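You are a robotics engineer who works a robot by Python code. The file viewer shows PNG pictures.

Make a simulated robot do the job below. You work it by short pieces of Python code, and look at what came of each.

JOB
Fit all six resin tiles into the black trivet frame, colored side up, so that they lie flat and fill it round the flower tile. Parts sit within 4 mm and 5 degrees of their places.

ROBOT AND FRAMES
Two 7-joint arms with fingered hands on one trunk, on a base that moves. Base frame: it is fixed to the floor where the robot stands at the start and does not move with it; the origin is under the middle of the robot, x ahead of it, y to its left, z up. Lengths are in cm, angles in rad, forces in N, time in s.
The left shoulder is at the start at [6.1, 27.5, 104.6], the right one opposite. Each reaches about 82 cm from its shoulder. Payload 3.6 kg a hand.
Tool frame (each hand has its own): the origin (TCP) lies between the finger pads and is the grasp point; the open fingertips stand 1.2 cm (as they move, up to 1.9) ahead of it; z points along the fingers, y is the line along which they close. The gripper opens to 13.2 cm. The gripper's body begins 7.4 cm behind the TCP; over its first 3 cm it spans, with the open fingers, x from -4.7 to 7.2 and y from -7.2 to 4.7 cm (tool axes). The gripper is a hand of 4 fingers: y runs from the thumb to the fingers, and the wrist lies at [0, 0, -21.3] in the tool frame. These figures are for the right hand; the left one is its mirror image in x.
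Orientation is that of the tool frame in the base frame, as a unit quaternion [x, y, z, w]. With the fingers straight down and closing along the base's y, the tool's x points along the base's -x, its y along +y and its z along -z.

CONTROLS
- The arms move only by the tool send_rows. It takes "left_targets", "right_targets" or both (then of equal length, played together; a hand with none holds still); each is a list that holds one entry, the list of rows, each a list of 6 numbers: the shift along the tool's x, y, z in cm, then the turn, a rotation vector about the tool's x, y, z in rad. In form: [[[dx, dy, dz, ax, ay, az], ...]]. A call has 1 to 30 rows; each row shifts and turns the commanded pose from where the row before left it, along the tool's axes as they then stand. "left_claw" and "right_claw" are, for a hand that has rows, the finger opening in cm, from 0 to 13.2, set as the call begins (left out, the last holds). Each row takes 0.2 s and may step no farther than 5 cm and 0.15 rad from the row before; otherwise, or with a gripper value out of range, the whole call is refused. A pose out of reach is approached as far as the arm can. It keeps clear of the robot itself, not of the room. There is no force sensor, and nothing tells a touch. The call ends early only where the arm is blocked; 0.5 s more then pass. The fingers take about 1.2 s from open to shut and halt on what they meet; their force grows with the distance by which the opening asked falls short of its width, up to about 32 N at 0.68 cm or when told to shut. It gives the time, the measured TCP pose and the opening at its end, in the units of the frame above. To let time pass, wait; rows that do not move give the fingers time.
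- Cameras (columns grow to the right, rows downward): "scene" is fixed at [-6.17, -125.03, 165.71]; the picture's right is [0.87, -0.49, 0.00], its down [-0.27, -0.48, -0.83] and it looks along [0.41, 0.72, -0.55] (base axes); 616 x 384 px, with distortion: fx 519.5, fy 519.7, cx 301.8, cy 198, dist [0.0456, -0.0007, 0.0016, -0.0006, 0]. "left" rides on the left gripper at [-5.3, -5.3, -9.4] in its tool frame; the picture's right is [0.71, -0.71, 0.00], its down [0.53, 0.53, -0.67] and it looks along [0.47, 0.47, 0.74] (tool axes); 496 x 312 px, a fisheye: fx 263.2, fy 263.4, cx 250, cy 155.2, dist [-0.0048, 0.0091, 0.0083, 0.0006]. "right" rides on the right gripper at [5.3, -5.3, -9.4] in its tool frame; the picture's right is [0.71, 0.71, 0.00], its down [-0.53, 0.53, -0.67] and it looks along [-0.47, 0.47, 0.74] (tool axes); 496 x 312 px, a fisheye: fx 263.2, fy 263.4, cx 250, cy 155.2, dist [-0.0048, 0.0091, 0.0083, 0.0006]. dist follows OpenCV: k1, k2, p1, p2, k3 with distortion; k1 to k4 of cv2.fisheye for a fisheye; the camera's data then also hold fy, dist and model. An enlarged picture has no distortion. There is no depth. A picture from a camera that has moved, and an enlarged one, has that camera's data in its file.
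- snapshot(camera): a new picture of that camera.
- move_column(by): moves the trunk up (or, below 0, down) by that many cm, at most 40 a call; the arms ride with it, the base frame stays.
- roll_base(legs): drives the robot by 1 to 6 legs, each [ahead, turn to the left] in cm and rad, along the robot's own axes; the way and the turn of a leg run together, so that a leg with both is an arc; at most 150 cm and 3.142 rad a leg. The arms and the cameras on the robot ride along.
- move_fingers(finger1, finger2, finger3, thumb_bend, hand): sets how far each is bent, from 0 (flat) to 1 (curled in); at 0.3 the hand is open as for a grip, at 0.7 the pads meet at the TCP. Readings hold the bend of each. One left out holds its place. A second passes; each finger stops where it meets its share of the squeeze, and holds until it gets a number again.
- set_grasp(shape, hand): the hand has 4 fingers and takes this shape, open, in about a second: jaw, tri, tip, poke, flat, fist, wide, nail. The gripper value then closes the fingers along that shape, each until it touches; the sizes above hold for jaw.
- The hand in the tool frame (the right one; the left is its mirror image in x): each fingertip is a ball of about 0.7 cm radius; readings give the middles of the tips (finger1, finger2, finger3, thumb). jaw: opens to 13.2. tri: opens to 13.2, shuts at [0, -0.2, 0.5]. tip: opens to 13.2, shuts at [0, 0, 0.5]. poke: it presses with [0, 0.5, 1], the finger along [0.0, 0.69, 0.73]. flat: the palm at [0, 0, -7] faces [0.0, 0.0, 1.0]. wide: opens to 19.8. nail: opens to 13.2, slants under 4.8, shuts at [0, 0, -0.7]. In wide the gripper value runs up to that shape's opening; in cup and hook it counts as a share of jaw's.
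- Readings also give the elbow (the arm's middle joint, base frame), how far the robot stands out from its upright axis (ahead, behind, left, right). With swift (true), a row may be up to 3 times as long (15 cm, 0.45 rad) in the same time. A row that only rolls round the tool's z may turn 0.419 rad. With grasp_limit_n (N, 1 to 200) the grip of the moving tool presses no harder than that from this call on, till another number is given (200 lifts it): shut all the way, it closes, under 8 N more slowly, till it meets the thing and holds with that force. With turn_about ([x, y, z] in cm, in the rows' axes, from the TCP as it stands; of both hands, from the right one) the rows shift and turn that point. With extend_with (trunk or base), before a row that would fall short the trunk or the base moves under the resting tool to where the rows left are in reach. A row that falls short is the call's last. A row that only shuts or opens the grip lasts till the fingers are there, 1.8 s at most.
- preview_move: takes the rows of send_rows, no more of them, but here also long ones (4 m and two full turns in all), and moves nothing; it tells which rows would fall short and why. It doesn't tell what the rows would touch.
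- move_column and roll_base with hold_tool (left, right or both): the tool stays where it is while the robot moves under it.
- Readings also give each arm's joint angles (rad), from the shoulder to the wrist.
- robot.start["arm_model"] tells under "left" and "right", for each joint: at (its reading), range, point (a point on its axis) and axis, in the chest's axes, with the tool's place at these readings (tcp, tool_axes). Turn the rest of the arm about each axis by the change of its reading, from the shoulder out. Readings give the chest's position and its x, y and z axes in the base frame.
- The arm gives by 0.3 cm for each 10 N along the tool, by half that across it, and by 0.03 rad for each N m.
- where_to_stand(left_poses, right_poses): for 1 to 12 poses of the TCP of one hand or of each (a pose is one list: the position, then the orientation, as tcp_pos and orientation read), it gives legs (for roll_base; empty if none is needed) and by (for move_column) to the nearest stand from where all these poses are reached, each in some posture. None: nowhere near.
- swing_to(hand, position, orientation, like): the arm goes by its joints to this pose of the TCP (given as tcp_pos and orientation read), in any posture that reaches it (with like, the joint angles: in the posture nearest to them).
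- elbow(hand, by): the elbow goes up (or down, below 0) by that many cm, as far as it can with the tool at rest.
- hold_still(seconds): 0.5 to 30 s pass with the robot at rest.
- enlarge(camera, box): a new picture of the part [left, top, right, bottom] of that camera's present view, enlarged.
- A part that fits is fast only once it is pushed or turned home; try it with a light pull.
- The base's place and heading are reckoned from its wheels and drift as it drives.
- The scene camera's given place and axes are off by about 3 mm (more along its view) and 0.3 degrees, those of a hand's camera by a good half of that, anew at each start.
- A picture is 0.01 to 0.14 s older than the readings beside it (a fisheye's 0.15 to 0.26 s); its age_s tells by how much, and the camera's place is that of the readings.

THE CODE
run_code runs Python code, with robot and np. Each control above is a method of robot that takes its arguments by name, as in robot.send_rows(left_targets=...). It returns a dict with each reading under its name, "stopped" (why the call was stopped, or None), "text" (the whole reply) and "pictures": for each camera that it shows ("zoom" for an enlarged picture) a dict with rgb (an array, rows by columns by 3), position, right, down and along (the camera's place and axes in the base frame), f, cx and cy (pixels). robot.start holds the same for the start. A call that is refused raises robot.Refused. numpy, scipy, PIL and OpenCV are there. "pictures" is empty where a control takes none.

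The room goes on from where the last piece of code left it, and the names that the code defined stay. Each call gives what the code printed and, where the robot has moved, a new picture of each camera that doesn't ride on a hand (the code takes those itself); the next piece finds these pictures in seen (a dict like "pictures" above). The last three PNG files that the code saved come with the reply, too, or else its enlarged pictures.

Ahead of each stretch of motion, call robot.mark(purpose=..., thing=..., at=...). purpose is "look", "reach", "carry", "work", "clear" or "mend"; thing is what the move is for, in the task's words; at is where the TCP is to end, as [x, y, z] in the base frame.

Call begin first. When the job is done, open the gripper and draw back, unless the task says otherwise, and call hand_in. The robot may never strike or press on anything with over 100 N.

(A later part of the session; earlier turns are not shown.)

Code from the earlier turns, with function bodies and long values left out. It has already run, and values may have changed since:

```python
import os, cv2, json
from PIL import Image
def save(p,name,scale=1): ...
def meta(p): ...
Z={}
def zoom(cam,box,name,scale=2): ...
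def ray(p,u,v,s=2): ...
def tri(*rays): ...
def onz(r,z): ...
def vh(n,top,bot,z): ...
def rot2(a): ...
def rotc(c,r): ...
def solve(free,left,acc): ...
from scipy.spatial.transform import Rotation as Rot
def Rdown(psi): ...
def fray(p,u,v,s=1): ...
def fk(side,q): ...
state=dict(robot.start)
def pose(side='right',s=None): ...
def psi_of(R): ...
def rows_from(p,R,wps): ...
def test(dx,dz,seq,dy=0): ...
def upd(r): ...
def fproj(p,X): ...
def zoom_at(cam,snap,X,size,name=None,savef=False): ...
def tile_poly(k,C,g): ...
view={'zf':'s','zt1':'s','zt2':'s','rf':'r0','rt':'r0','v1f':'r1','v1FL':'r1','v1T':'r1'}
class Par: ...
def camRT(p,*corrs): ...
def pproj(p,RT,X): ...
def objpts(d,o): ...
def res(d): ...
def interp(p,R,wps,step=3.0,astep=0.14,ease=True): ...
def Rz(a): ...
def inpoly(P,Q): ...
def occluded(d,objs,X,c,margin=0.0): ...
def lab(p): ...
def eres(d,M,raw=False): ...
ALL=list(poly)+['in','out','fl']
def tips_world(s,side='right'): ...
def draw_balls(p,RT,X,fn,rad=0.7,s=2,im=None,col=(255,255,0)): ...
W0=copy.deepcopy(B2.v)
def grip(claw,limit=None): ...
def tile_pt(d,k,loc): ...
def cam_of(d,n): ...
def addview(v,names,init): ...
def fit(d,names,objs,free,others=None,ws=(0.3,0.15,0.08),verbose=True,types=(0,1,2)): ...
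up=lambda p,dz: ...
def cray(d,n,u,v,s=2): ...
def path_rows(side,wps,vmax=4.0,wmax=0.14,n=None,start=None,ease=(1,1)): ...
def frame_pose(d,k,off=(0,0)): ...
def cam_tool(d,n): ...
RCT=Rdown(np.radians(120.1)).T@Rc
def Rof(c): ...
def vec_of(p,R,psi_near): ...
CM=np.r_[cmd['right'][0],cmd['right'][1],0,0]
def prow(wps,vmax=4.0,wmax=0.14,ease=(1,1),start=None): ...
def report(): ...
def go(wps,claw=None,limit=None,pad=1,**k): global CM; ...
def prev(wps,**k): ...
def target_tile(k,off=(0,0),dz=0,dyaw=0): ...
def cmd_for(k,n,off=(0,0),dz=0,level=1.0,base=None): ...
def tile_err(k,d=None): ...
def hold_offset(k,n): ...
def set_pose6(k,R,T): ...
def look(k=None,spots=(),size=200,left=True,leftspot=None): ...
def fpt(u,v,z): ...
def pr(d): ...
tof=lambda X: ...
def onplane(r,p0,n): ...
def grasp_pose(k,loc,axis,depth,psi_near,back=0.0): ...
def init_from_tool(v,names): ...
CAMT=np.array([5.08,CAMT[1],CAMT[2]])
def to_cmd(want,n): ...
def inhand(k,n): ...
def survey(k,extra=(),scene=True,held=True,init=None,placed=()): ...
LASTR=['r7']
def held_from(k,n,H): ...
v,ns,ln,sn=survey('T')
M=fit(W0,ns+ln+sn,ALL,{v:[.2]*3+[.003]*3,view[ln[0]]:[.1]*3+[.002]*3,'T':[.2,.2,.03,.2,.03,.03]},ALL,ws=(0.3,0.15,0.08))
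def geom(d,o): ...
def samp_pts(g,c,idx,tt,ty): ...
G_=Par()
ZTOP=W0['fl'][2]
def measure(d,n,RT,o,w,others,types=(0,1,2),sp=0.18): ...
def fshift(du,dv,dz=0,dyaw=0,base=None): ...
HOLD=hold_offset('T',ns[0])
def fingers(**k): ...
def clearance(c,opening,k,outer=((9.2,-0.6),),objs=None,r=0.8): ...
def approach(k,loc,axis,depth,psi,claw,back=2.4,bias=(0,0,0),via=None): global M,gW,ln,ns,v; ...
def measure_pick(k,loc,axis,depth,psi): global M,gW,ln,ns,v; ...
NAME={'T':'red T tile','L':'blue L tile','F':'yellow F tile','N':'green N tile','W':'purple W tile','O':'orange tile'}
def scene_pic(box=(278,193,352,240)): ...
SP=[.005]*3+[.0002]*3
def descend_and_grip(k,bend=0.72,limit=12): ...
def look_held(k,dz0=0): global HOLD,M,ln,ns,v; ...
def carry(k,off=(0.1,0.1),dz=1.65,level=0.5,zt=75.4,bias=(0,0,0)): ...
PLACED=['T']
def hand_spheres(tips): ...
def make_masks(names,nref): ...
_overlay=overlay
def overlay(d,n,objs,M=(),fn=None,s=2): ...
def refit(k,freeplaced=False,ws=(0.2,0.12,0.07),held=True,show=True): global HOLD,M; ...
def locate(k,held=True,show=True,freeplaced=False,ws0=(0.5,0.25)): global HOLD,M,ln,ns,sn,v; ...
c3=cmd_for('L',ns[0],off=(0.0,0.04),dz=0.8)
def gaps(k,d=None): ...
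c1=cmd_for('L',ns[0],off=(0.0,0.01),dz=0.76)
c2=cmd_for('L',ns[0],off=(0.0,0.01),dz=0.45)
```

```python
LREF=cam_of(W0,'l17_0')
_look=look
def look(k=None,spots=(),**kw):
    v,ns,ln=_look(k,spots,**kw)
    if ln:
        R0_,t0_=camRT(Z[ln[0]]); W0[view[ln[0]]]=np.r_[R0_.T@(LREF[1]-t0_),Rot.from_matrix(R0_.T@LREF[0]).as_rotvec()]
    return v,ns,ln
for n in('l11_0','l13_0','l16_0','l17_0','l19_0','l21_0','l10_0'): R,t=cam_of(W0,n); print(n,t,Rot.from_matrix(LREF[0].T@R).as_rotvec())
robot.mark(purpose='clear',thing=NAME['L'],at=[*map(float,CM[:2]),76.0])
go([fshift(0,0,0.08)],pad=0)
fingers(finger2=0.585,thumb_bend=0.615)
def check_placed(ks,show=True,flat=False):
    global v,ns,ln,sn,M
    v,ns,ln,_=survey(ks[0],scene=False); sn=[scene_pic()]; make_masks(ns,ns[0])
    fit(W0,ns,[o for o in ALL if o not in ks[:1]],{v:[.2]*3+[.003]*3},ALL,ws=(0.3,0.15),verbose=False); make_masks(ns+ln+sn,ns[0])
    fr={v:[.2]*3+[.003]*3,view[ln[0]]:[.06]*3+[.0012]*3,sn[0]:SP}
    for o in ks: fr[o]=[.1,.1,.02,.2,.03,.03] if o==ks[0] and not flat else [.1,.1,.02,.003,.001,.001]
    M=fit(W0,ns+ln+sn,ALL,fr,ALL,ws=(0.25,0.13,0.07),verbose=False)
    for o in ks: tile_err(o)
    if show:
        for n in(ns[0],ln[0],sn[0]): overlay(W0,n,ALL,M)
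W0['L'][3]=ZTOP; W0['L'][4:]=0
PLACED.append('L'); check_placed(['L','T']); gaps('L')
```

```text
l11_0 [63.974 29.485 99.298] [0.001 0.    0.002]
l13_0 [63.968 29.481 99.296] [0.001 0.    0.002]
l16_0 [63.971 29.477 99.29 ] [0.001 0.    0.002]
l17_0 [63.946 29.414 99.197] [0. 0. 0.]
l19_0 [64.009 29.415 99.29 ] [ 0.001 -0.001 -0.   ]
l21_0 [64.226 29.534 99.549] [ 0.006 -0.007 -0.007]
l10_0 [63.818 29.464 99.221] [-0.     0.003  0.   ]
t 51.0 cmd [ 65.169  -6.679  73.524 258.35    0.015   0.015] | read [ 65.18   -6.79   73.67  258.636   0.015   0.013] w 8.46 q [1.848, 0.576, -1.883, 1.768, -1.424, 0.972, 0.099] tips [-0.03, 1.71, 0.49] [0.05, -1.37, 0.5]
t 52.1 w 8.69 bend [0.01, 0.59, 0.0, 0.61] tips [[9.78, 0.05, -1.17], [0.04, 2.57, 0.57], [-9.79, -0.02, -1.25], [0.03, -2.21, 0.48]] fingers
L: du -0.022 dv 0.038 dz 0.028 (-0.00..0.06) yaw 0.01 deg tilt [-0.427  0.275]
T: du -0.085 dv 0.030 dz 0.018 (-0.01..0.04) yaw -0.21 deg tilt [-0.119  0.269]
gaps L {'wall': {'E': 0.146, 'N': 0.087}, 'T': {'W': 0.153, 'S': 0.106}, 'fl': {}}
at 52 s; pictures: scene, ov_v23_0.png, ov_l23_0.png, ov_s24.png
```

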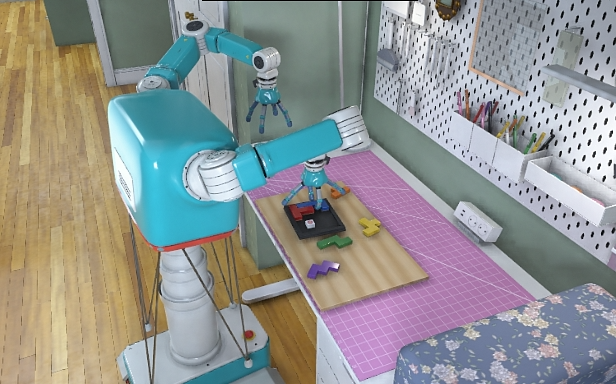

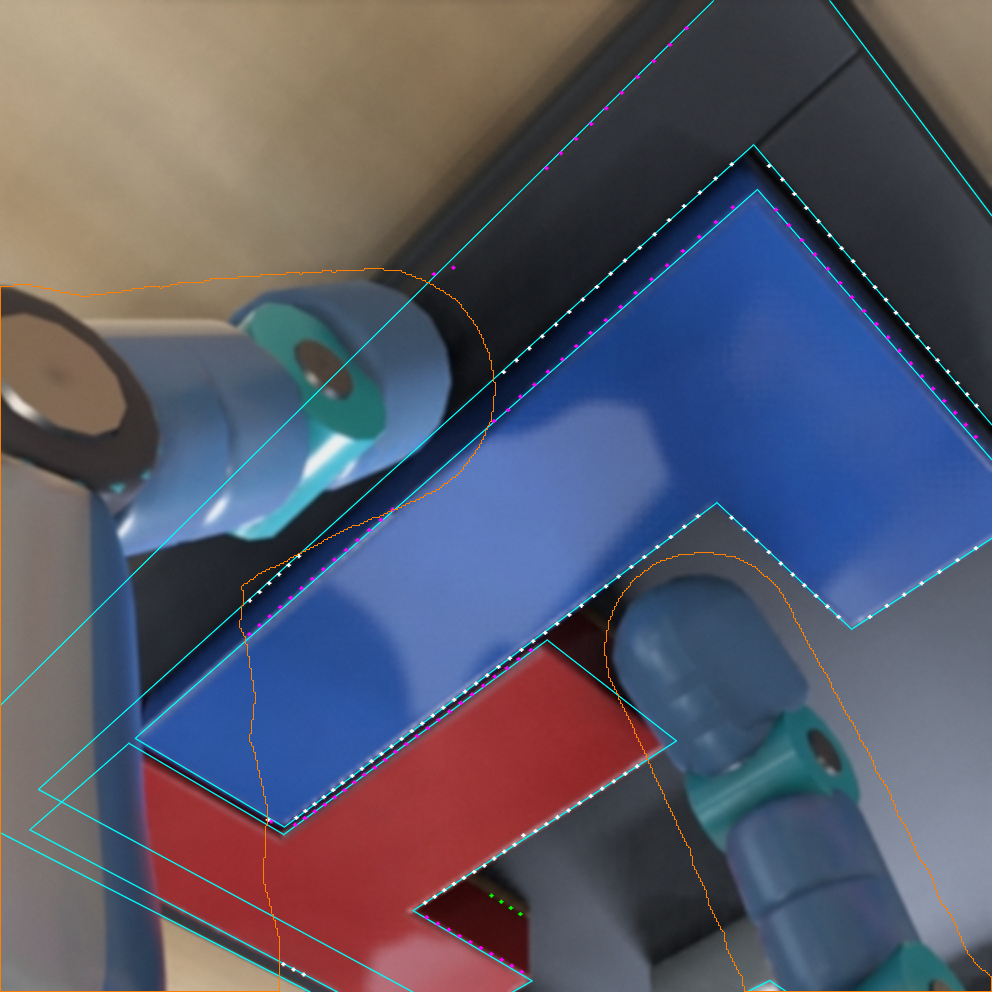

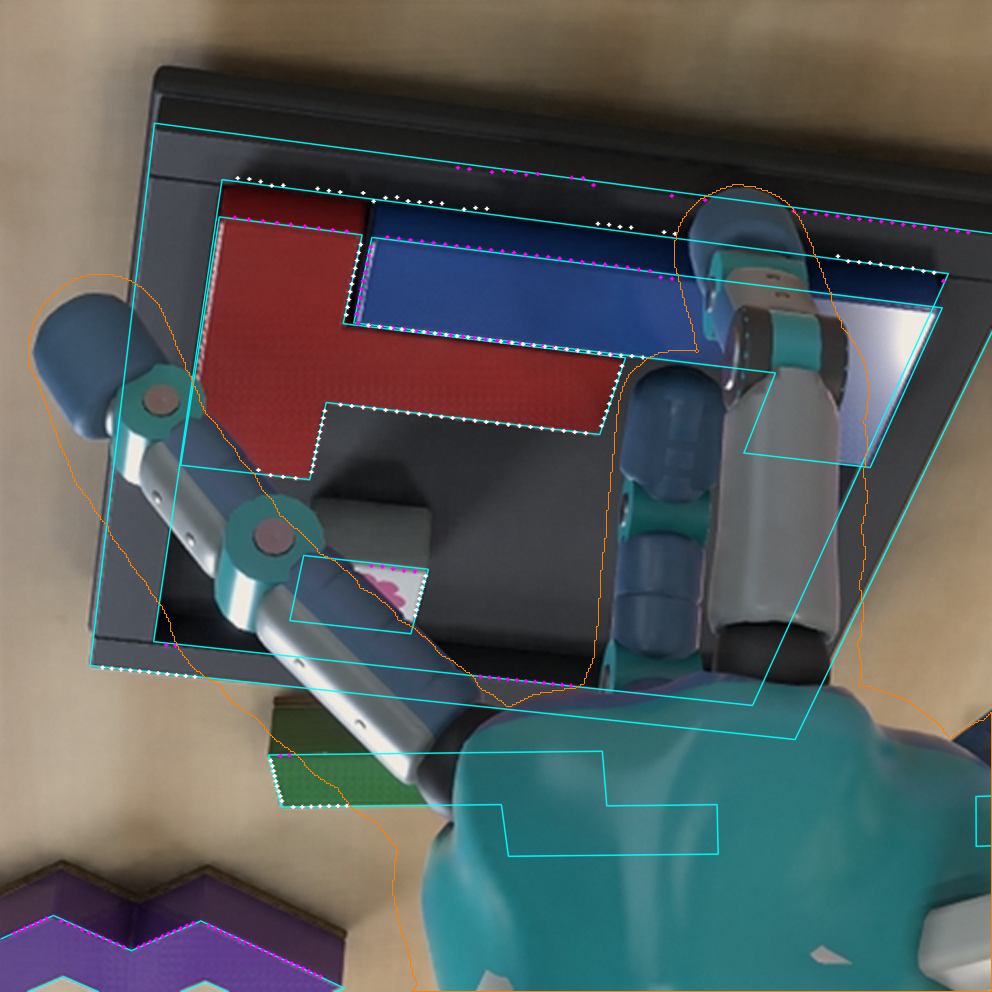

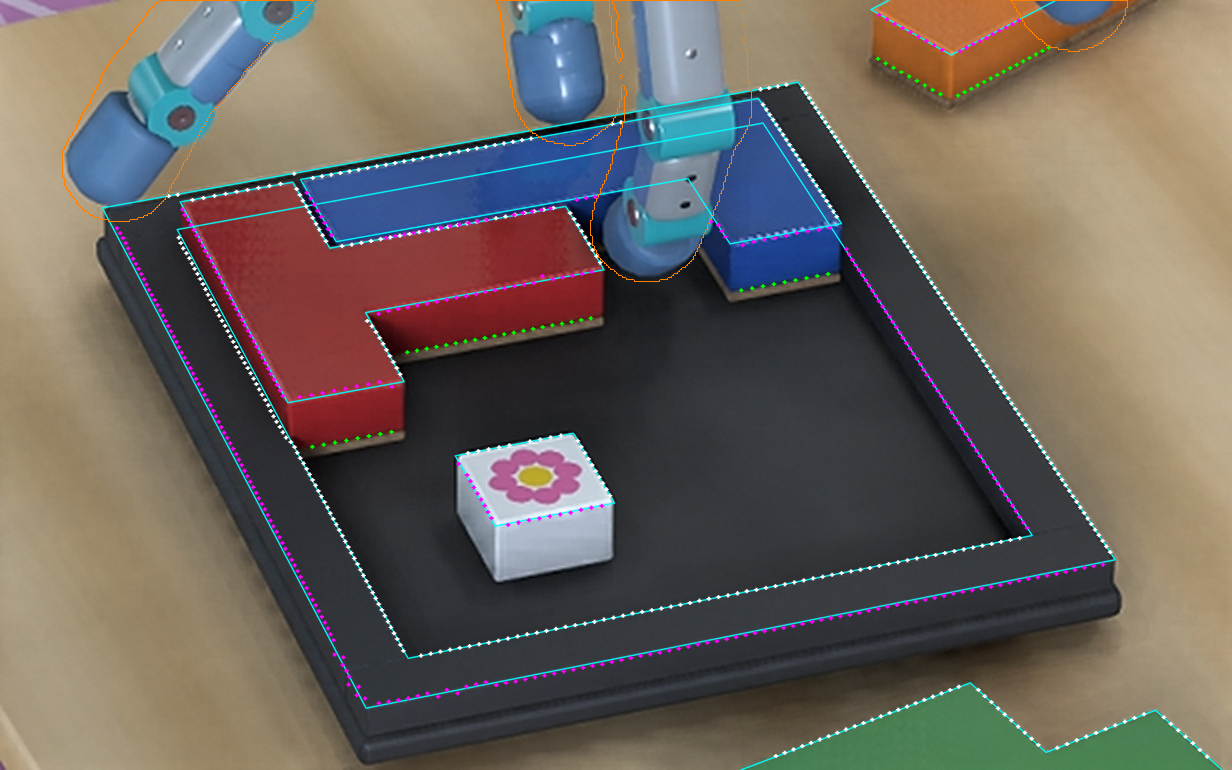

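```python
W0['L'][3]=W0['T'][3]=ZTOP+0.01; W0['L'][4:]=0; W0['T'][4:]=0
LREF=cam_of(W0,'l13_0')
def measure_pick(k,loc,axis,depth,psi):
    global v,ns,ln,M,gW
    gW=grasp_pose(k,loc,axis,depth,psi)
    S=robot.snapshot(camera='right')['pictures']['right']; spots=[(gW[:3],200)]; cs=[fproj(S,gW[:3])[0]]
    for o in ALL:
        P,R,T,_,_=geom(W0,o); X=T+R@np.r_[P.mean(0),0]; q=fproj(S,X)[0]
        if 0<q[0]<496 and 0<q[1]<250 and all(np.abs(q-c).max()>55 for c in cs): spots.append((X,130)); cs.append(q)
    v,ns,ln=look(k,spots); init_from_tool(v,ns); LASTR[0]=v; make_masks(ns,ns[0])
    M=fit(W0,ns,[k],{v:[.3]*3+[.004]*3},ALL,ws=(0.6,0.35),verbose=False)
    M=fit(W0,ns,ALL,{v:[.3]*3+[.004]*3},ALL,ws=(0.25,0.12,0.08))
    tool=vec_of(*cam_tool(W0,ns[0]),CM[3]); print('tool',tool,'tool-cmd',tool-CM,'grasp',gW)
    overlay(W0,ns[0],ALL,M)
clearance(grasp_pose('F',(1.5,1.5),1,0.22,276),8.7,'F')
up1=fshift(0,0,2.3)
approach('F',(1.5,1.5),1,0.22,276,8.7,via=[up1],bias=(0.15,-0.1,0))
sn=[scene_pic()]; make_masks(ln+sn,ns[0])
M2=fit(W0,ln+sn+ns,ALL,{v:[.1]*3+[.002]*3,sn[0]:SP,view[ln[0]]:[.06]*3+[.0012]*3,'T':[.1,.1,.02,.003,.001,.001],'L':[.1,.1,.02,.003,.001,.001]},ALL,ws=(0.15,0.08),verbose=False); tile_err('T');tile_err('L'); overlay(W0,ln[0],ALL,M2); print(cam_of(W0,ln[0])[1],LREF[1])
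```

```text
[('thumb', 5.46, 'out'), ('f2', 8.62, 'N'), ('f1@9.2', 9, ''), ('f3@9.2', 0.68, 'N')]
t 54.1 cmd [ 74.681 -23.611  74.506 274.952   0.      0.   ] | read [ 74.62  -23.61   74.53  275.044   0.002   0.002] w 8.64 q [1.716, 0.918, -1.868, 1.56, -1.328, 1.065, -0.771] tips [0.04, 5.05, 0.52] [0.03, -5.01, 0.53]
tip [0.06, 0.44, 0.05, 0.44] [56.17, -41.81, 109.31]
   r25 [-0.426  0.05  -0.363 -0.002 -0.007 -0.003] +- [0.011 0.01  0.012 0.001 0.001 0.   ]
   v25_0:N:27:0.032 v25_0:F:123:0.009 v25_1:N:27:0.016 v25_1:in:4:0.045 v25_2:T:21:0.032 v25_2:L:14:0.043 v25_2:in:87:0.006 v25_2:out:68:0.008 v25_2:fl:30:0.032
tool [ 74.427 -23.271  74.613 274.666   0.002  -0.009] tool-cmd [-0.255  0.34   0.107 -0.286  0.002 -0.009] grasp [ 74.531 -23.511  72.106 274.952   0.      0.   ]
T: du -0.068 dv 0.035 dz 0.008 (0.01..0.01) yaw -0.21 deg tilt [0.017 0.011]
L: du -0.009 dv 0.023 dz 0.020 (0.01..0.02) yaw 0.01 deg tilt [0.021 0.05 ]
[63.948 29.45  99.314] [63.968 29.481 99.296]
at 54 s; pictures: scene, ov_v25_0.png, ov_l25_0.png
```

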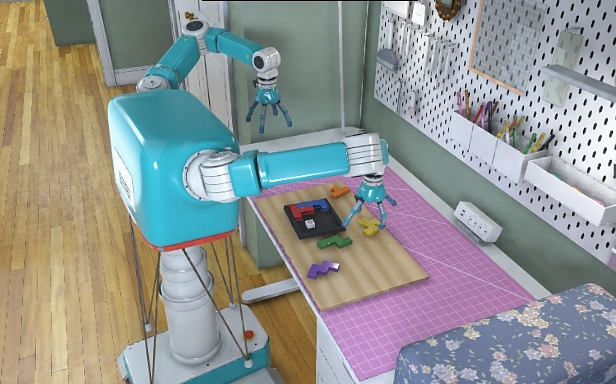

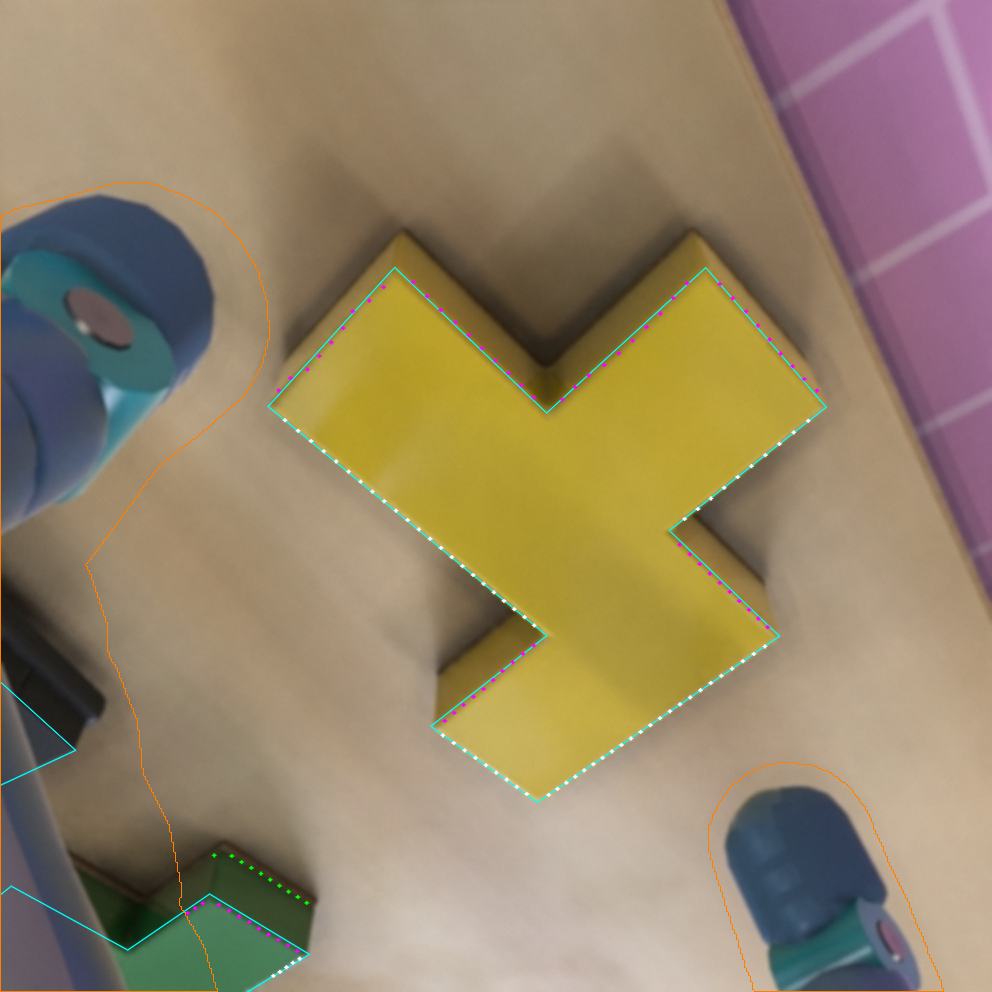

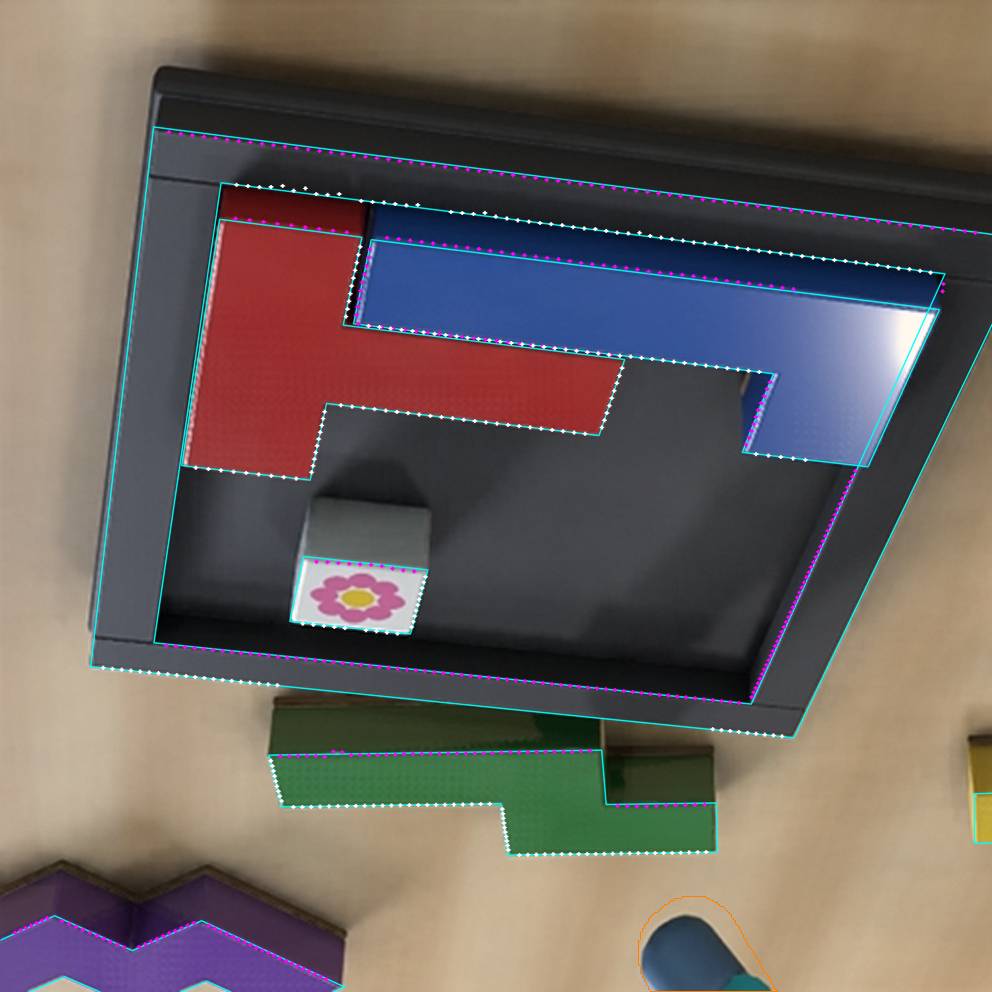

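```python
def descend_and_grip(k,limit=10):
    g=to_cmd(gW,ns[0]); g[4:]=0; g1=g.copy(); g1[2]+=1.4
    go([g1,g],vmax=1.2,pad=0)
    grip(0,limit); print(state['right_bend'],state['right_fingertips'])
    fingers(finger1=0.0,finger3=0.0)
def look_held(k,dz0=0):
    global v,ns,ln,M,HOLD,sn
    S=robot.snapshot(camera='right')['pictures']['right']; spots=[(CM[:3]+[0,0,-0.2],230)]; cs=[fproj(S,CM[:3])[0]]
    for o in ALL:
        P,R,T,_,_=geom(W0,o); X=T+R@np.r_[P.mean(0),0]; q=fproj(S,X)[0]
        if 0<q[0]<496 and 0<q[1]<250 and all(np.abs(q-c).max()>55 for c in cs): spots.append((X,130)); cs.append(q)
    pv=LASTR[0]; v,ns,ln=look(k,spots); W0[v]=W0[pv].copy(); LASTR[0]=v
    if len(W0[k])==3: W0[k]=np.r_[W0[k],W0['zt'][0],0,0]
    W0[k][3]+=dz0; make_masks(ns,ns[0])
    P,R,T,_,_=geom(W0,k); q=pproj(robot.start['pictures']['scene'],camRT(robot.start['pictures']['scene']),T+R@np.r_[P.mean(0),0])[0]
    sn=[scene_pic([int(q[0]-35),int(q[1]-24),int(q[0]+35),int(q[1]+20)])]
    M=fit(W0,ns,[o for o in ALL if o!=k],{v:[.15]*3+[.002]*3},ALL,ws=(0.3,0.15),verbose=False)
    M=fit(W0,ns,[k],{k:[.3,.3,.03,.05,.01,.01]},ALL,ws=(0.5,0.3),verbose=False); make_masks(ns+ln+sn,ns[0])
    M=fit(W0,ns+ln+sn,ALL,{v:[.1]*3+[.002]*3,sn[0]:SP,view[ln[0]]:[.06]*3+[.0012]*3,k:[.2,.2,.03,.2,.03,.03]},ALL,ws=(0.2,0.12,0.08),verbose=False)
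    print(W0[v],W0[k]); inhand(k,ns[0]); HOLD=hold_offset(k,ns[0]); overlay(W0,ns[0],ALL,M); overlay(W0,sn[0],ALL,M)
descend_and_grip('F'); look_held('F')
```

```text
t 55.2 cmd [ 74.789 -23.85   72.003 275.24    0.      0.   ] | read [ 74.7   -23.81   71.95  275.044  -0.      0.002] w 8.64 q [1.667, 0.888, -1.878, 1.529, -1.358, 1.026, -0.77] tips [0.04, 5.05, 0.52] [0.03, -5.01, 0.53]
t 56.9 cmd [ 74.789 -23.85   72.003 275.24    0.      0.   ] | read [ 74.71  -23.82   71.96  275.044  -0.      0.002] w 6.57 q [1.667, 0.89, -1.878, 1.531, -1.36, 1.026, -0.77] tips [-0.02, 3.82, 0.5] [0.06, -4.02, 0.51]
[0.14, 0.5, 0.13, 0.5] [[8.93, -0.04, -0.41], [-0.02, 3.82, 0.5], [-8.99, -0.05, -0.4], [0.06, -4.02, 0.51]]
t 57.9 w 8.66 bend [0.08, 0.5, 0.08, 0.5] tips [[9.3, 0.05, -0.62], [-0.02, 3.82, 0.5], [-9.38, -0.01, -0.67], [0.06, -4.02, 0.51]] fingers
[ 0.209 -0.106 -0.487 -0.003 -0.017 -0.008] [ 71.622 -27.477   0.084  71.861  -0.002   0.002]
tcp in tile (cells) [1.581 1.487] ball depth 0.3735187694695098 normal in tool [-0.016 -0.011 -1.   ] yaw -0.4359314642218379
at 58 s; pictures: scene, ov_v27_0.png, ov_s28.png
```

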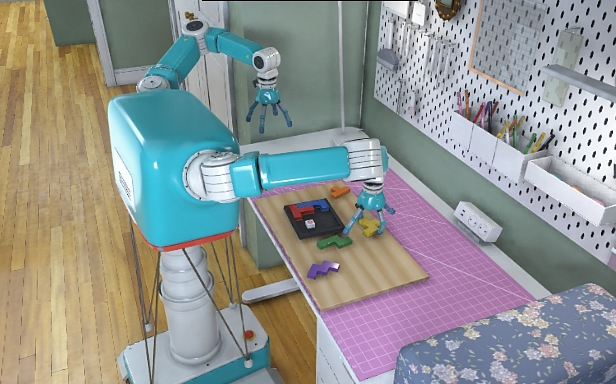

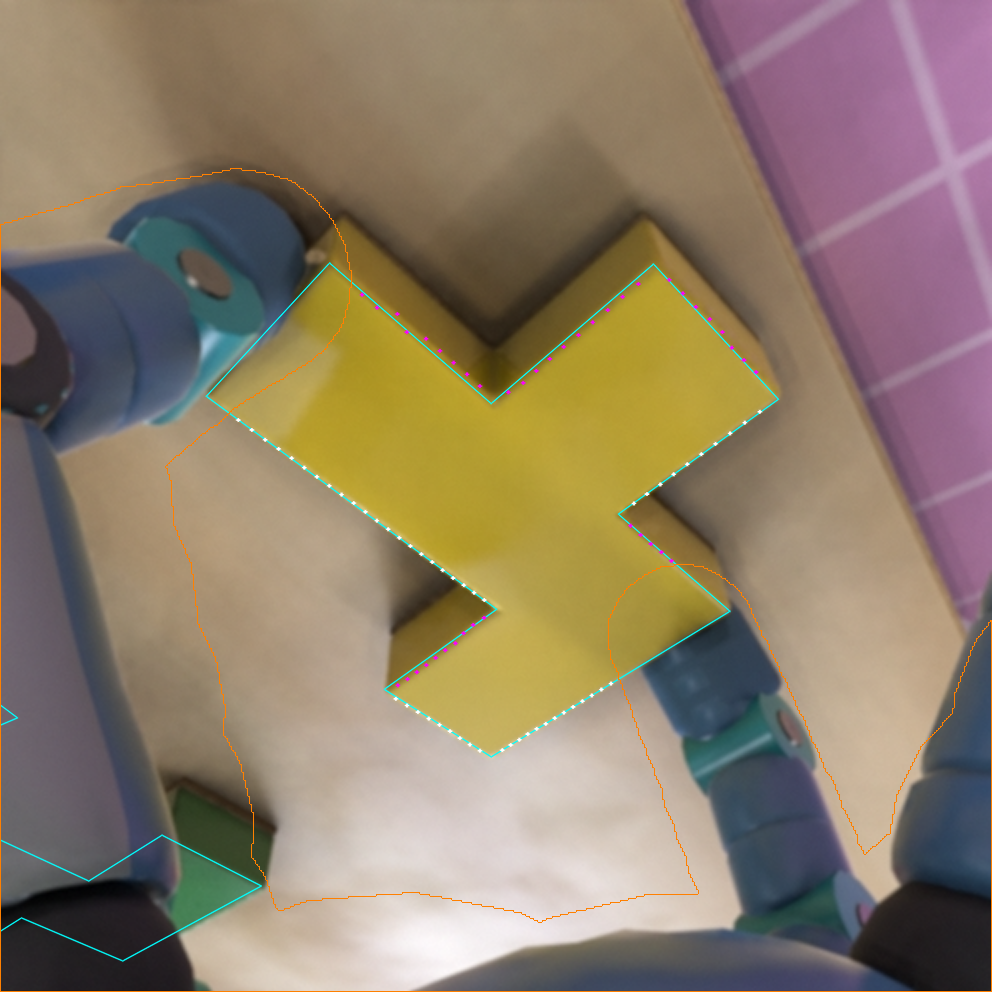

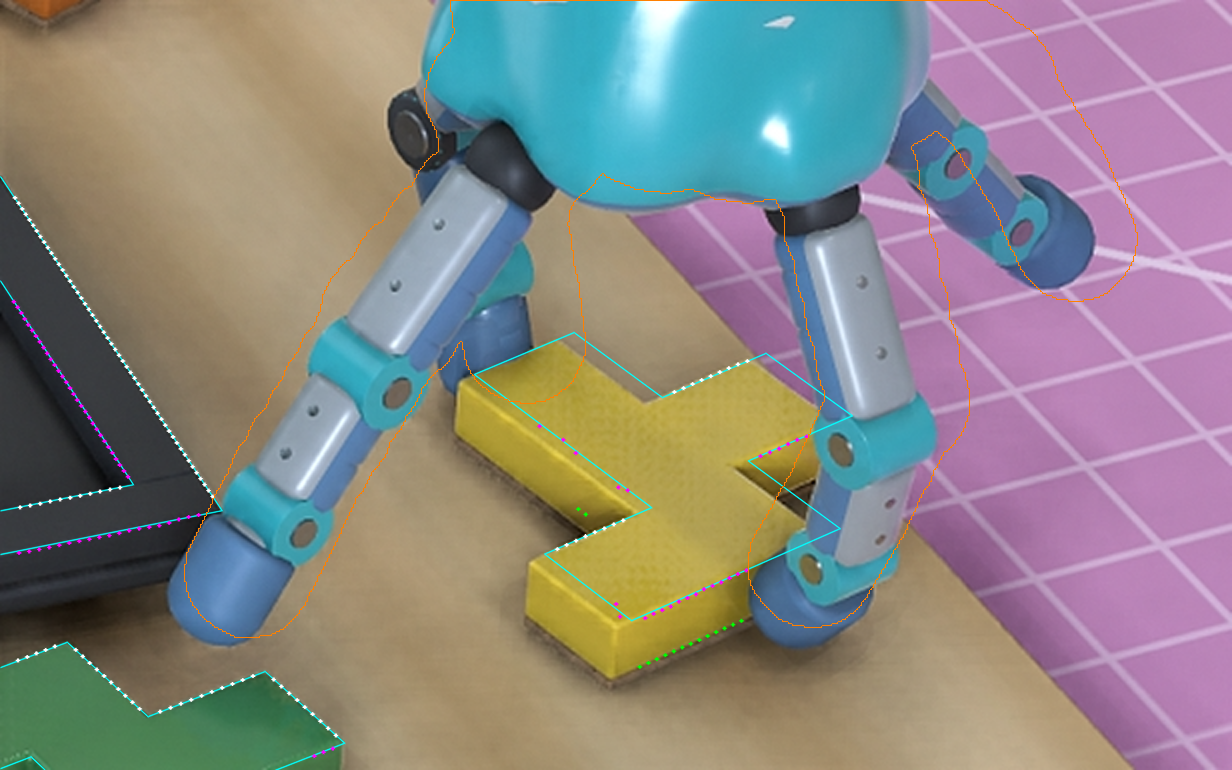

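```python
def refit_held(k,pose,caminit):
    global M,HOLD
    W0[k]=np.array(pose,float); W0[v]=np.array(caminit,float); make_masks(ns+ln+sn,ns[0])
    fit(W0,ln+sn,ALL,{sn[0]:SP,view[ln[0]]:[.06]*3+[.0012]*3,k:[.2,.2,.03,.03,.01,.01]},ALL,ws=(0.35,0.2,0.1),verbose=False)
    fit(W0,ns,[k],{v:[.2]*3+[.003]*3},ALL,ws=(0.5,0.3,0.15),verbose=False); make_masks(ns+ln+sn,ns[0])
    M=fit(W0,ns+ln+sn,ALL,{v:[.1]*3+[.002]*3,sn[0]:SP,view[ln[0]]:[.06]*3+[.0012]*3,k:[.1,.1,.03,.1,.02,.02]},ALL,ws=(0.15,0.08),verbose=False)
    print(W0[v],W0[k]); inhand(k,ns[0]); HOLD=hold_offset(k,ns[0]); overlay(W0,ns[0],ALL,M); overlay(W0,sn[0],ALL,M)
refit_held('F',[*G_.v['F'],W0['zt'][0],0,0],W0['r25'])
```

```text
[-0.198  0.005 -0.123 -0.002 -0.007 -0.005] [ 71.297 -27.442   0.085  71.792  -0.003  -0.006]
tcp in tile (cells) [1.542 1.446] ball depth 0.5074602852609533 normal in tool [-0.016 -0.006 -1.   ] yaw -0.20734969928518154
at 58 s; pictures: ov_v27_0.png, ov_s28.png
```

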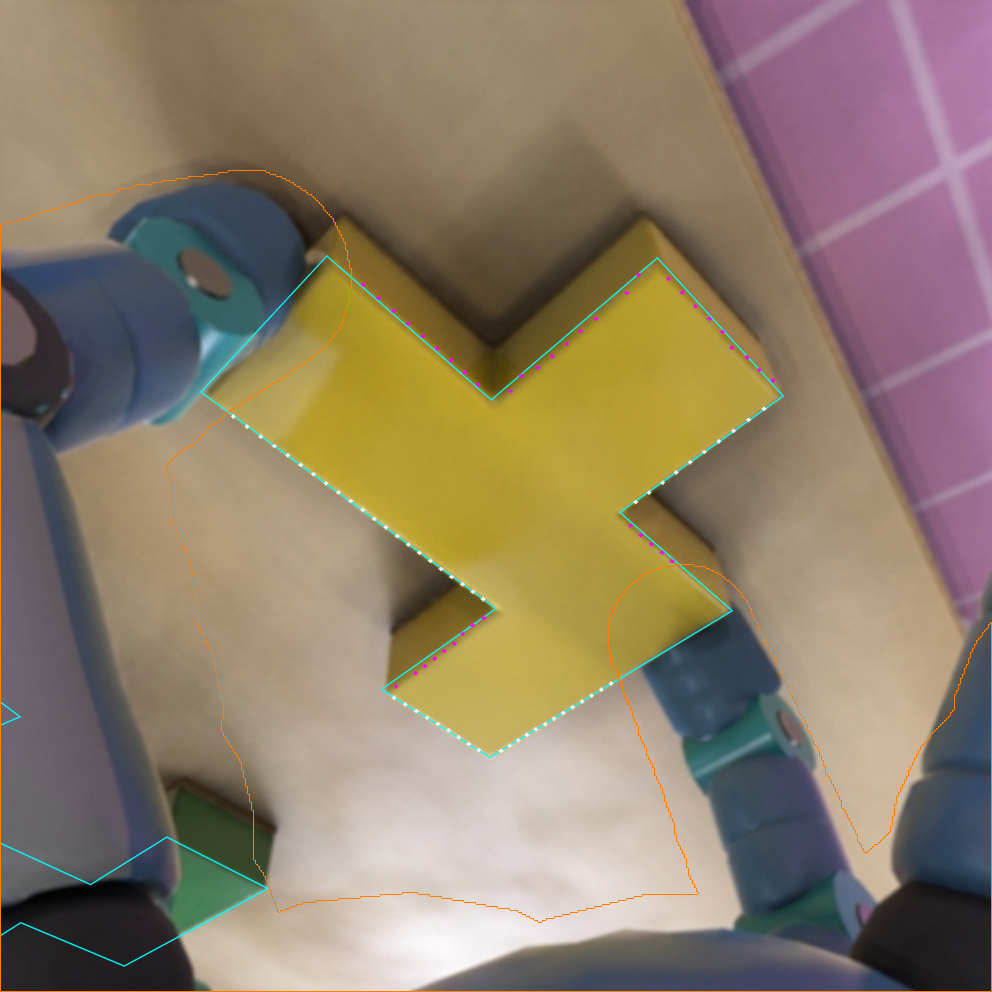

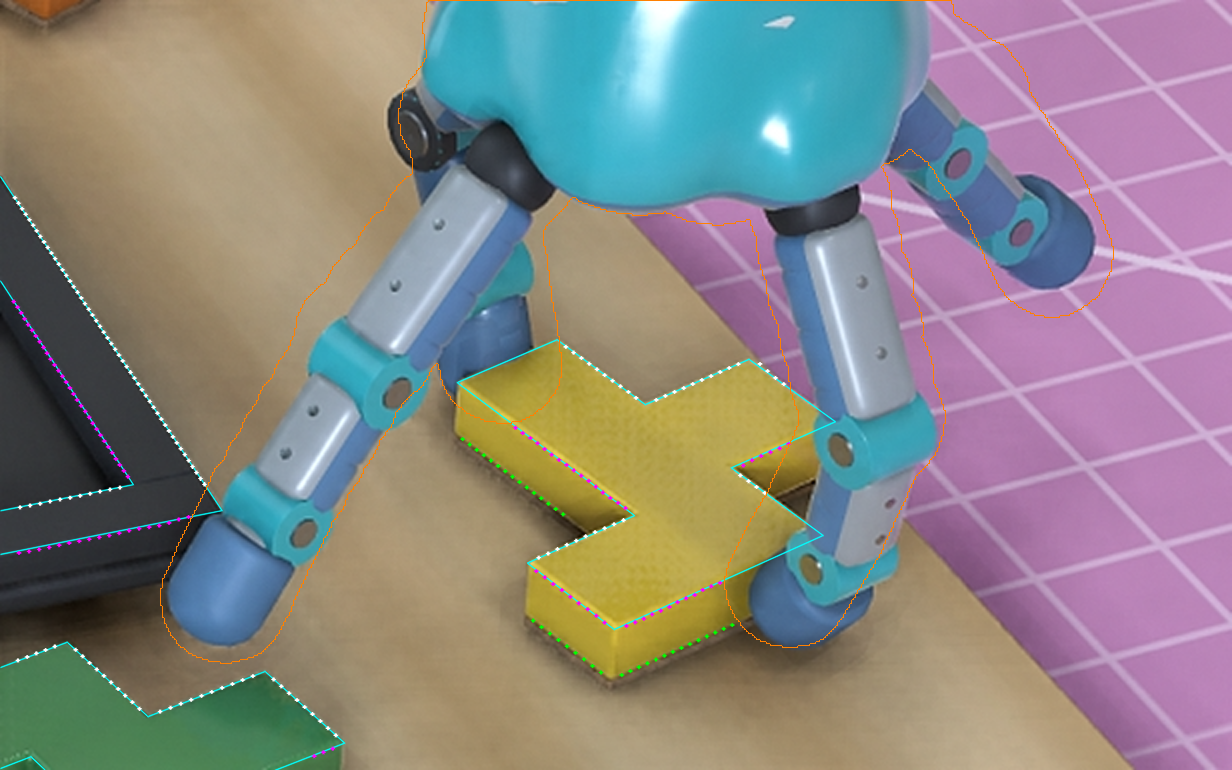

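```python
carry('F',off=(-0.05,-0.15),level=0.0,bias=(0,0,0.05))
def init_corr():
    R=Rof(CM); S=robot.snapshot(camera='right')['pictures']['right']; Rc=R@RCT; tc=CM[:3]+TOFF+R@CAMT; R0_,t0_=camRT(S)
    W0['tmp']=np.r_[R0_.T@(tc-t0_),Rot.from_matrix(R0_.T@Rc).as_rotvec()]; LASTR[0]='tmp'
TOFF=np.array([-0.1,0.15,0.0]); init_corr()
def locate(k,held=True,show=True,freeplaced=False,ws0=(0.5,0.25),wide=False):
    global v,ns,ln,sn,M,HOLD
    v,ns,ln,_=survey(k,scene=False); sn=[scene_pic()]
    ST=[o for o in ALL if o!=k]; make_masks(ns,ns[0])
    held_from(k,ns[0],HOLD)
    M=fit(W0,ns,[o for o in ST if o not in('in','out')] if wide else ST,{v:[.2]*3+[.003]*3},ALL,ws=ws0,verbose=False)
    held_from(k,ns[0],HOLD); make_masks(ns+ln+sn,ns[0])
    fit(W0,ns,ST,{v:[.2]*3+[.003]*3},ALL,ws=(0.2,0.12),verbose=False); held_from(k,ns[0],HOLD)
    fit(W0,ns+sn+ln,[k],{k:[.2,.2,.03,.1,.02,.02]},ALL,ws=(0.35,0.2),verbose=False)
    refit(k,freeplaced,held=held,show=show); gaps(k)
def refit(k,freeplaced=False,ws=(0.2,0.12,0.07),held=True,show=True):
    global M,HOLD
    make_masks(ns+ln+sn,ns[0])
    fr={v:[.2]*3+[.003]*3,view[ln[0]]:[.04]*3+[.0008]*3,sn[0]:SP,k:[.2,.2,.03,.2,.03,.03]}
    if freeplaced:
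        for o in PLACED:
            if o!=k: fr[o]=[.05,.05,.01,.001,.0002,.0002]
    M=fit(W0,ns+ln+sn,ALL,fr,ALL,ws=ws,verbose=False)
    print('cam',W0[v],'left',cam_of(W0,ln[0])[1]-LREF[1]); print(' '.join(f"{m['n']}:{m['o']}:{(m['ty']==0).sum()}:{np.median(np.abs(e[m['ty']==0])):.3f}" for m,e in zip(M,eres(W0,M,True)) if m['o'] in PLACED+[k,'in'] and (m['ty']==0).any()))
    if held: inhand(k,ns[0]); HOLD=hold_offset(k,ns[0])
    for o in [k]+([x for x in PLACED if x!=k] if freeplaced else []): tile_err(o)
    if show:
        for n in(ns[0],ln[0],sn[0]): overlay(W0,n,ALL,M)
locate('F',ws0=(0.6,0.3),wide=True)
```

```text
hover [ 64.373 -11.633  74.825 348.954   0.      0.   ]
t 61.2 cmd [ 64.373 -11.633  74.825 348.954   0.      0.   ] | read [ 64.3   -11.62   74.81  348.966   0.004  -0.002] w 8.78 q [1.758, 0.745, -1.794, 1.887, -1.501, 1.079, -1.506] tips [-0.02, 3.82, 0.5] [0.06, -4.02, 0.51]
15 [0.07, 0.5, 0.07, 0.5] [[9.38, -0.02, -0.74], [-0.02, 3.82, 0.5], [-9.41, -0.06, -0.81], [0.06, -4.02, 0.51]] [58.27, -36.59, 110.08]
cam [ 0.151  0.225 -0.271  0.003 -0.007  0.012] left [-0.02  -0.057  0.042]
v29_0:T:23:0.009 v29_0:F:43:0.007 v29_1:T:18:0.011 v29_2:F:29:0.005 v29_3:L:23:0.018 v29_3:F:3:0.001 v29_4:F:5:0.005 l29_0:T:59:0.007 l29_0:L:20:0.013 l29_0:F:19:0.017 l29_0:in:46:0.010 s30:T:38:0.003 s30:L:16:0.006 s30:F:16:0.007 s30:in:141:0.011
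tcp in tile (cells) [1.558 1.47 ] ball depth 0.4279097450206397 normal in tool [-0.006 -0.001 -1.   ] yaw -0.10557070535327284
F: du 0.191 dv -0.302 dz 1.989 (1.99..1.99) yaw -0.47 deg tilt [ 0.028 -0.038]
gaps F {'wall': {'E': -0.082}, 'T': {'W': 0.386, 'N': 0.403}, 'L': {'N': 0.42, 'E': -0.121}, 'fl': {}}
at 61 s; pictures: scene, ov_v29_0.png, ov_l29_0.png, ov_s30.png
```

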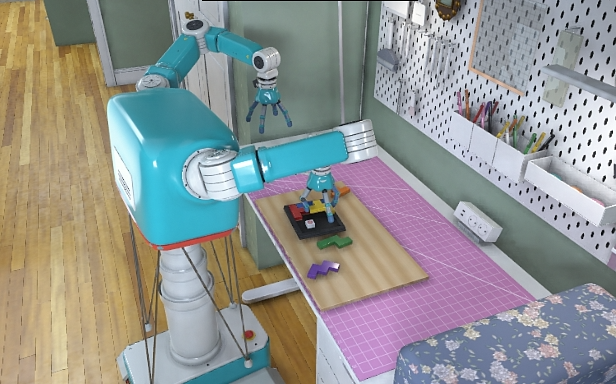

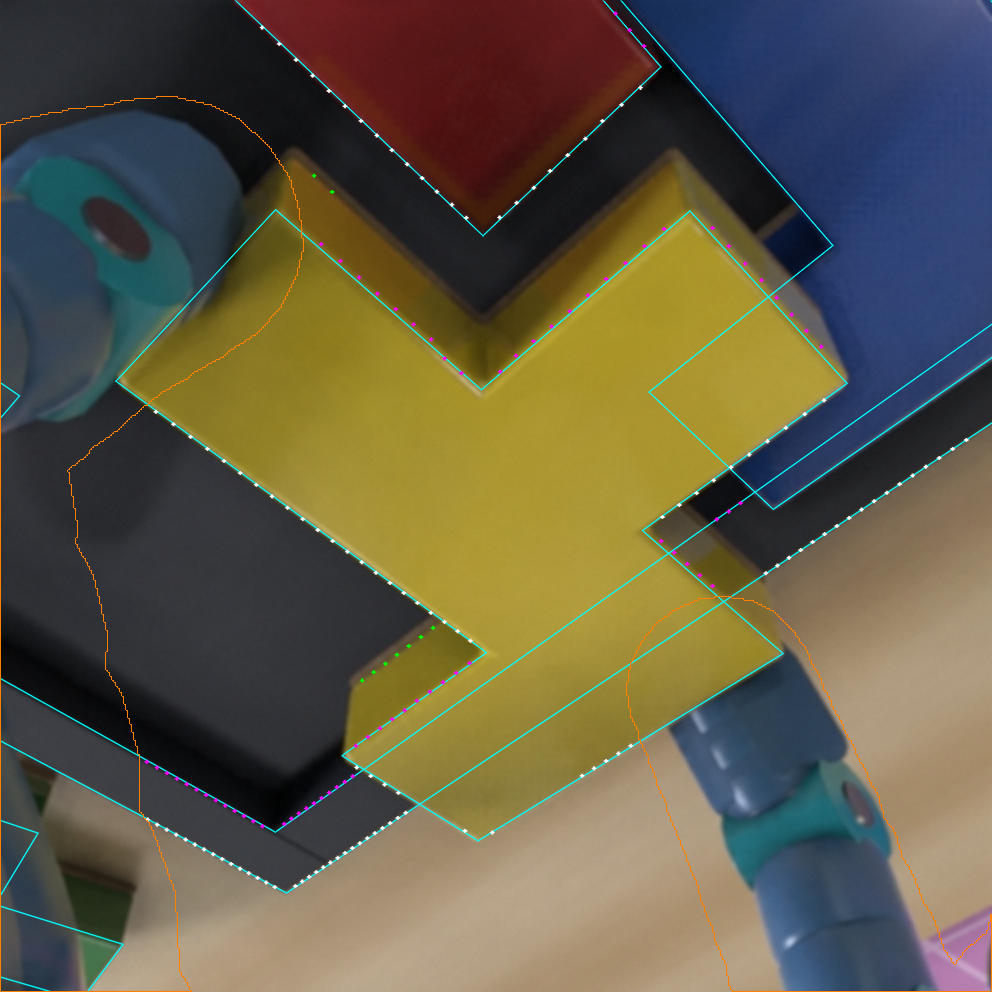

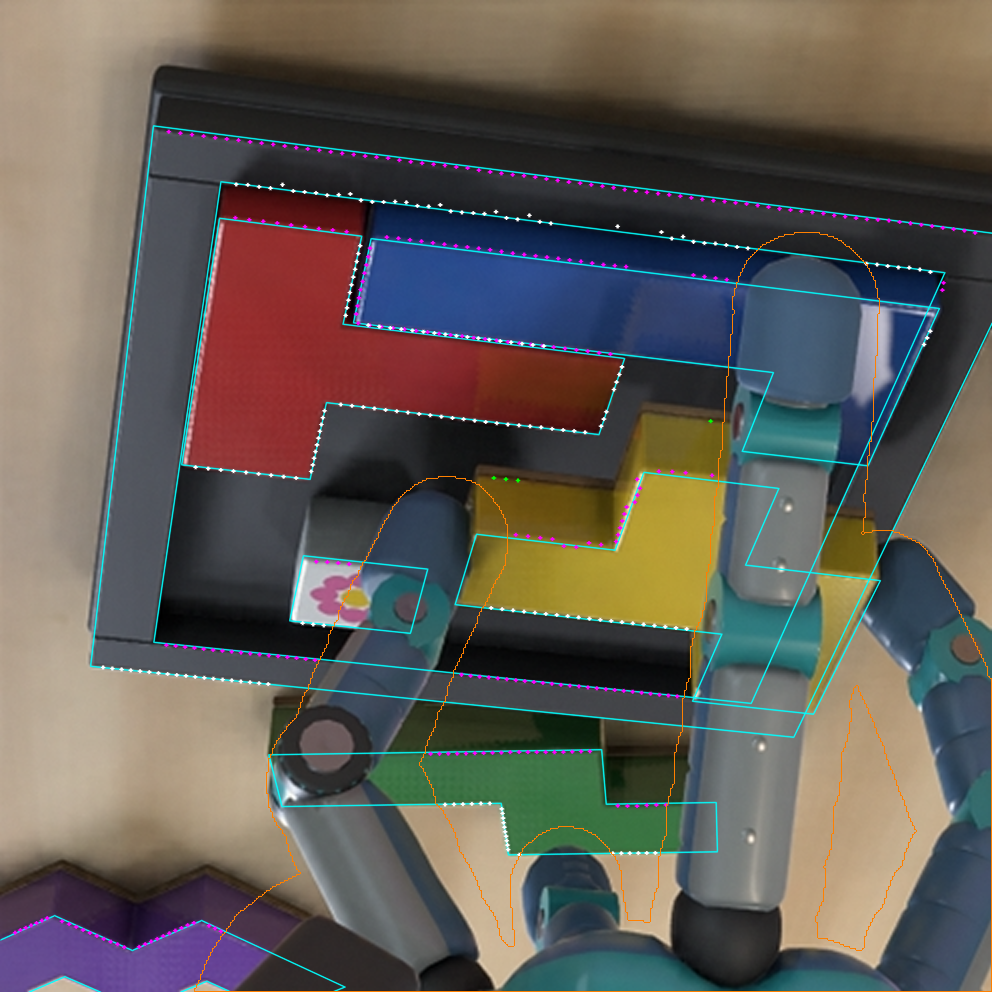

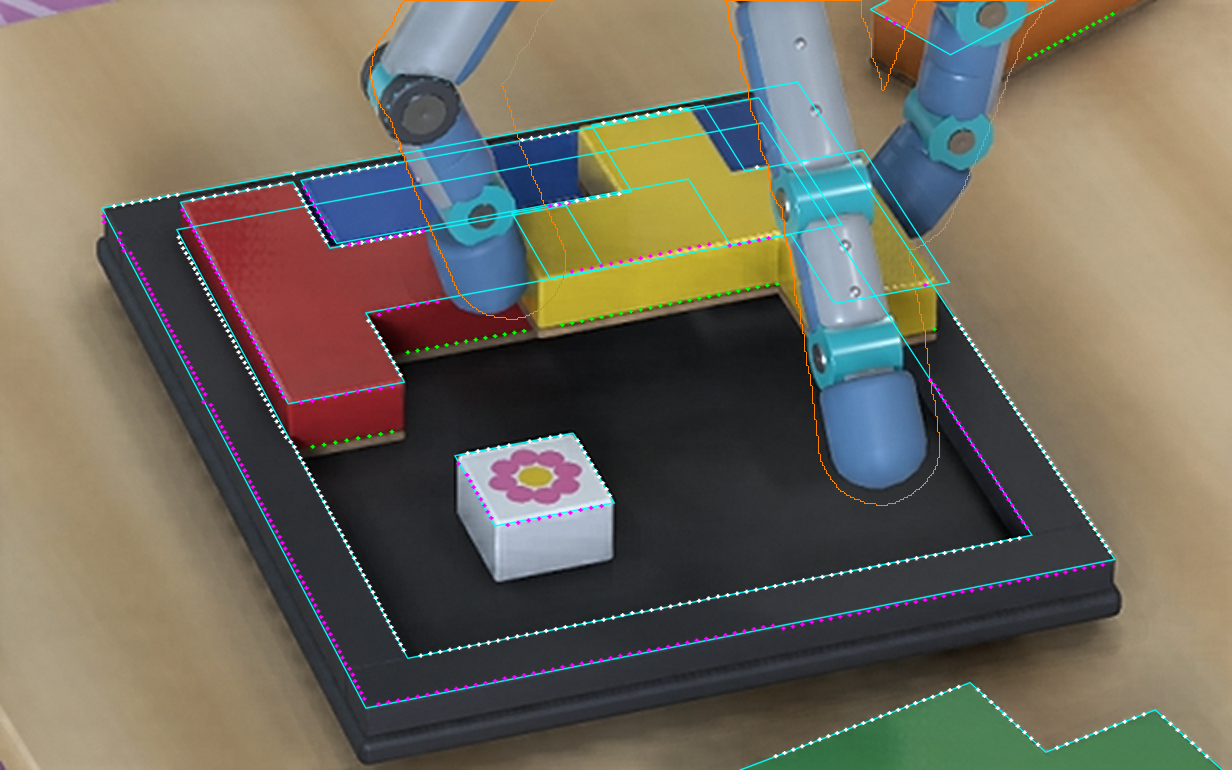

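```python
upd(robot.hold_still(seconds=0.5)); report()
_go=go
def go(wps,pad=3,**k): return _go(wps,pad=pad,**k)
init_corr(); locate('F',ws0=(0.6,0.3),wide=True); print(vec_of(*cam_tool(W0,ns[0]),CM[3])-CM)
```

```text
t 61.7 cmd [ 64.373 -11.633  74.825 348.954   0.      0.   ] | read [ 64.3   -11.64   74.8   348.877   0.004  -0.002] w 8.79 q [1.756, 0.747, -1.794, 1.887, -1.499, 1.079, -1.504] tips [-0.02, 3.82, 0.5] [0.06, -4.02, 0.51]
cam [-0.012 -0.003 -0.326  0.003  0.003  0.002] left [-0.011 -0.059  0.005]
v31_0:T:22:0.009 v31_0:F:42:0.005 v31_1:T:18:0.013 v31_2:F:26:0.003 v31_3:L:13:0.019 v31_3:F:3:0.001 v31_4:F:5:0.001 l31_0:T:59:0.006 l31_0:L:18:0.010 l31_0:F:18:0.002 l31_0:in:38:0.012 s32:T:38:0.003 s32:L:16:0.006 s32:F:34:0.004 s32:in:141:0.011
tcp in tile (cells) [1.547 1.46 ] ball depth 0.46879167584142645 normal in tool [-0.003  0.004 -1.   ] yaw 0.013672864440003707
F: du -0.016 dv -0.201 dz 1.915 (1.90..1.94) yaw 0.14 deg tilt [-0.156  0.272]
gaps F {'wall': {'E': 0.133}, 'T': {'W': 0.144, 'N': 0.336}, 'L': {'N': 0.33, 'E': 0.125}, 'fl': {}}
[-0.106  0.146  0.057 -0.195  0.001 -0.006]
at 62 s; pictures: scene, ov_v31_0.png, ov_l31_0.png, ov_s32.png
```

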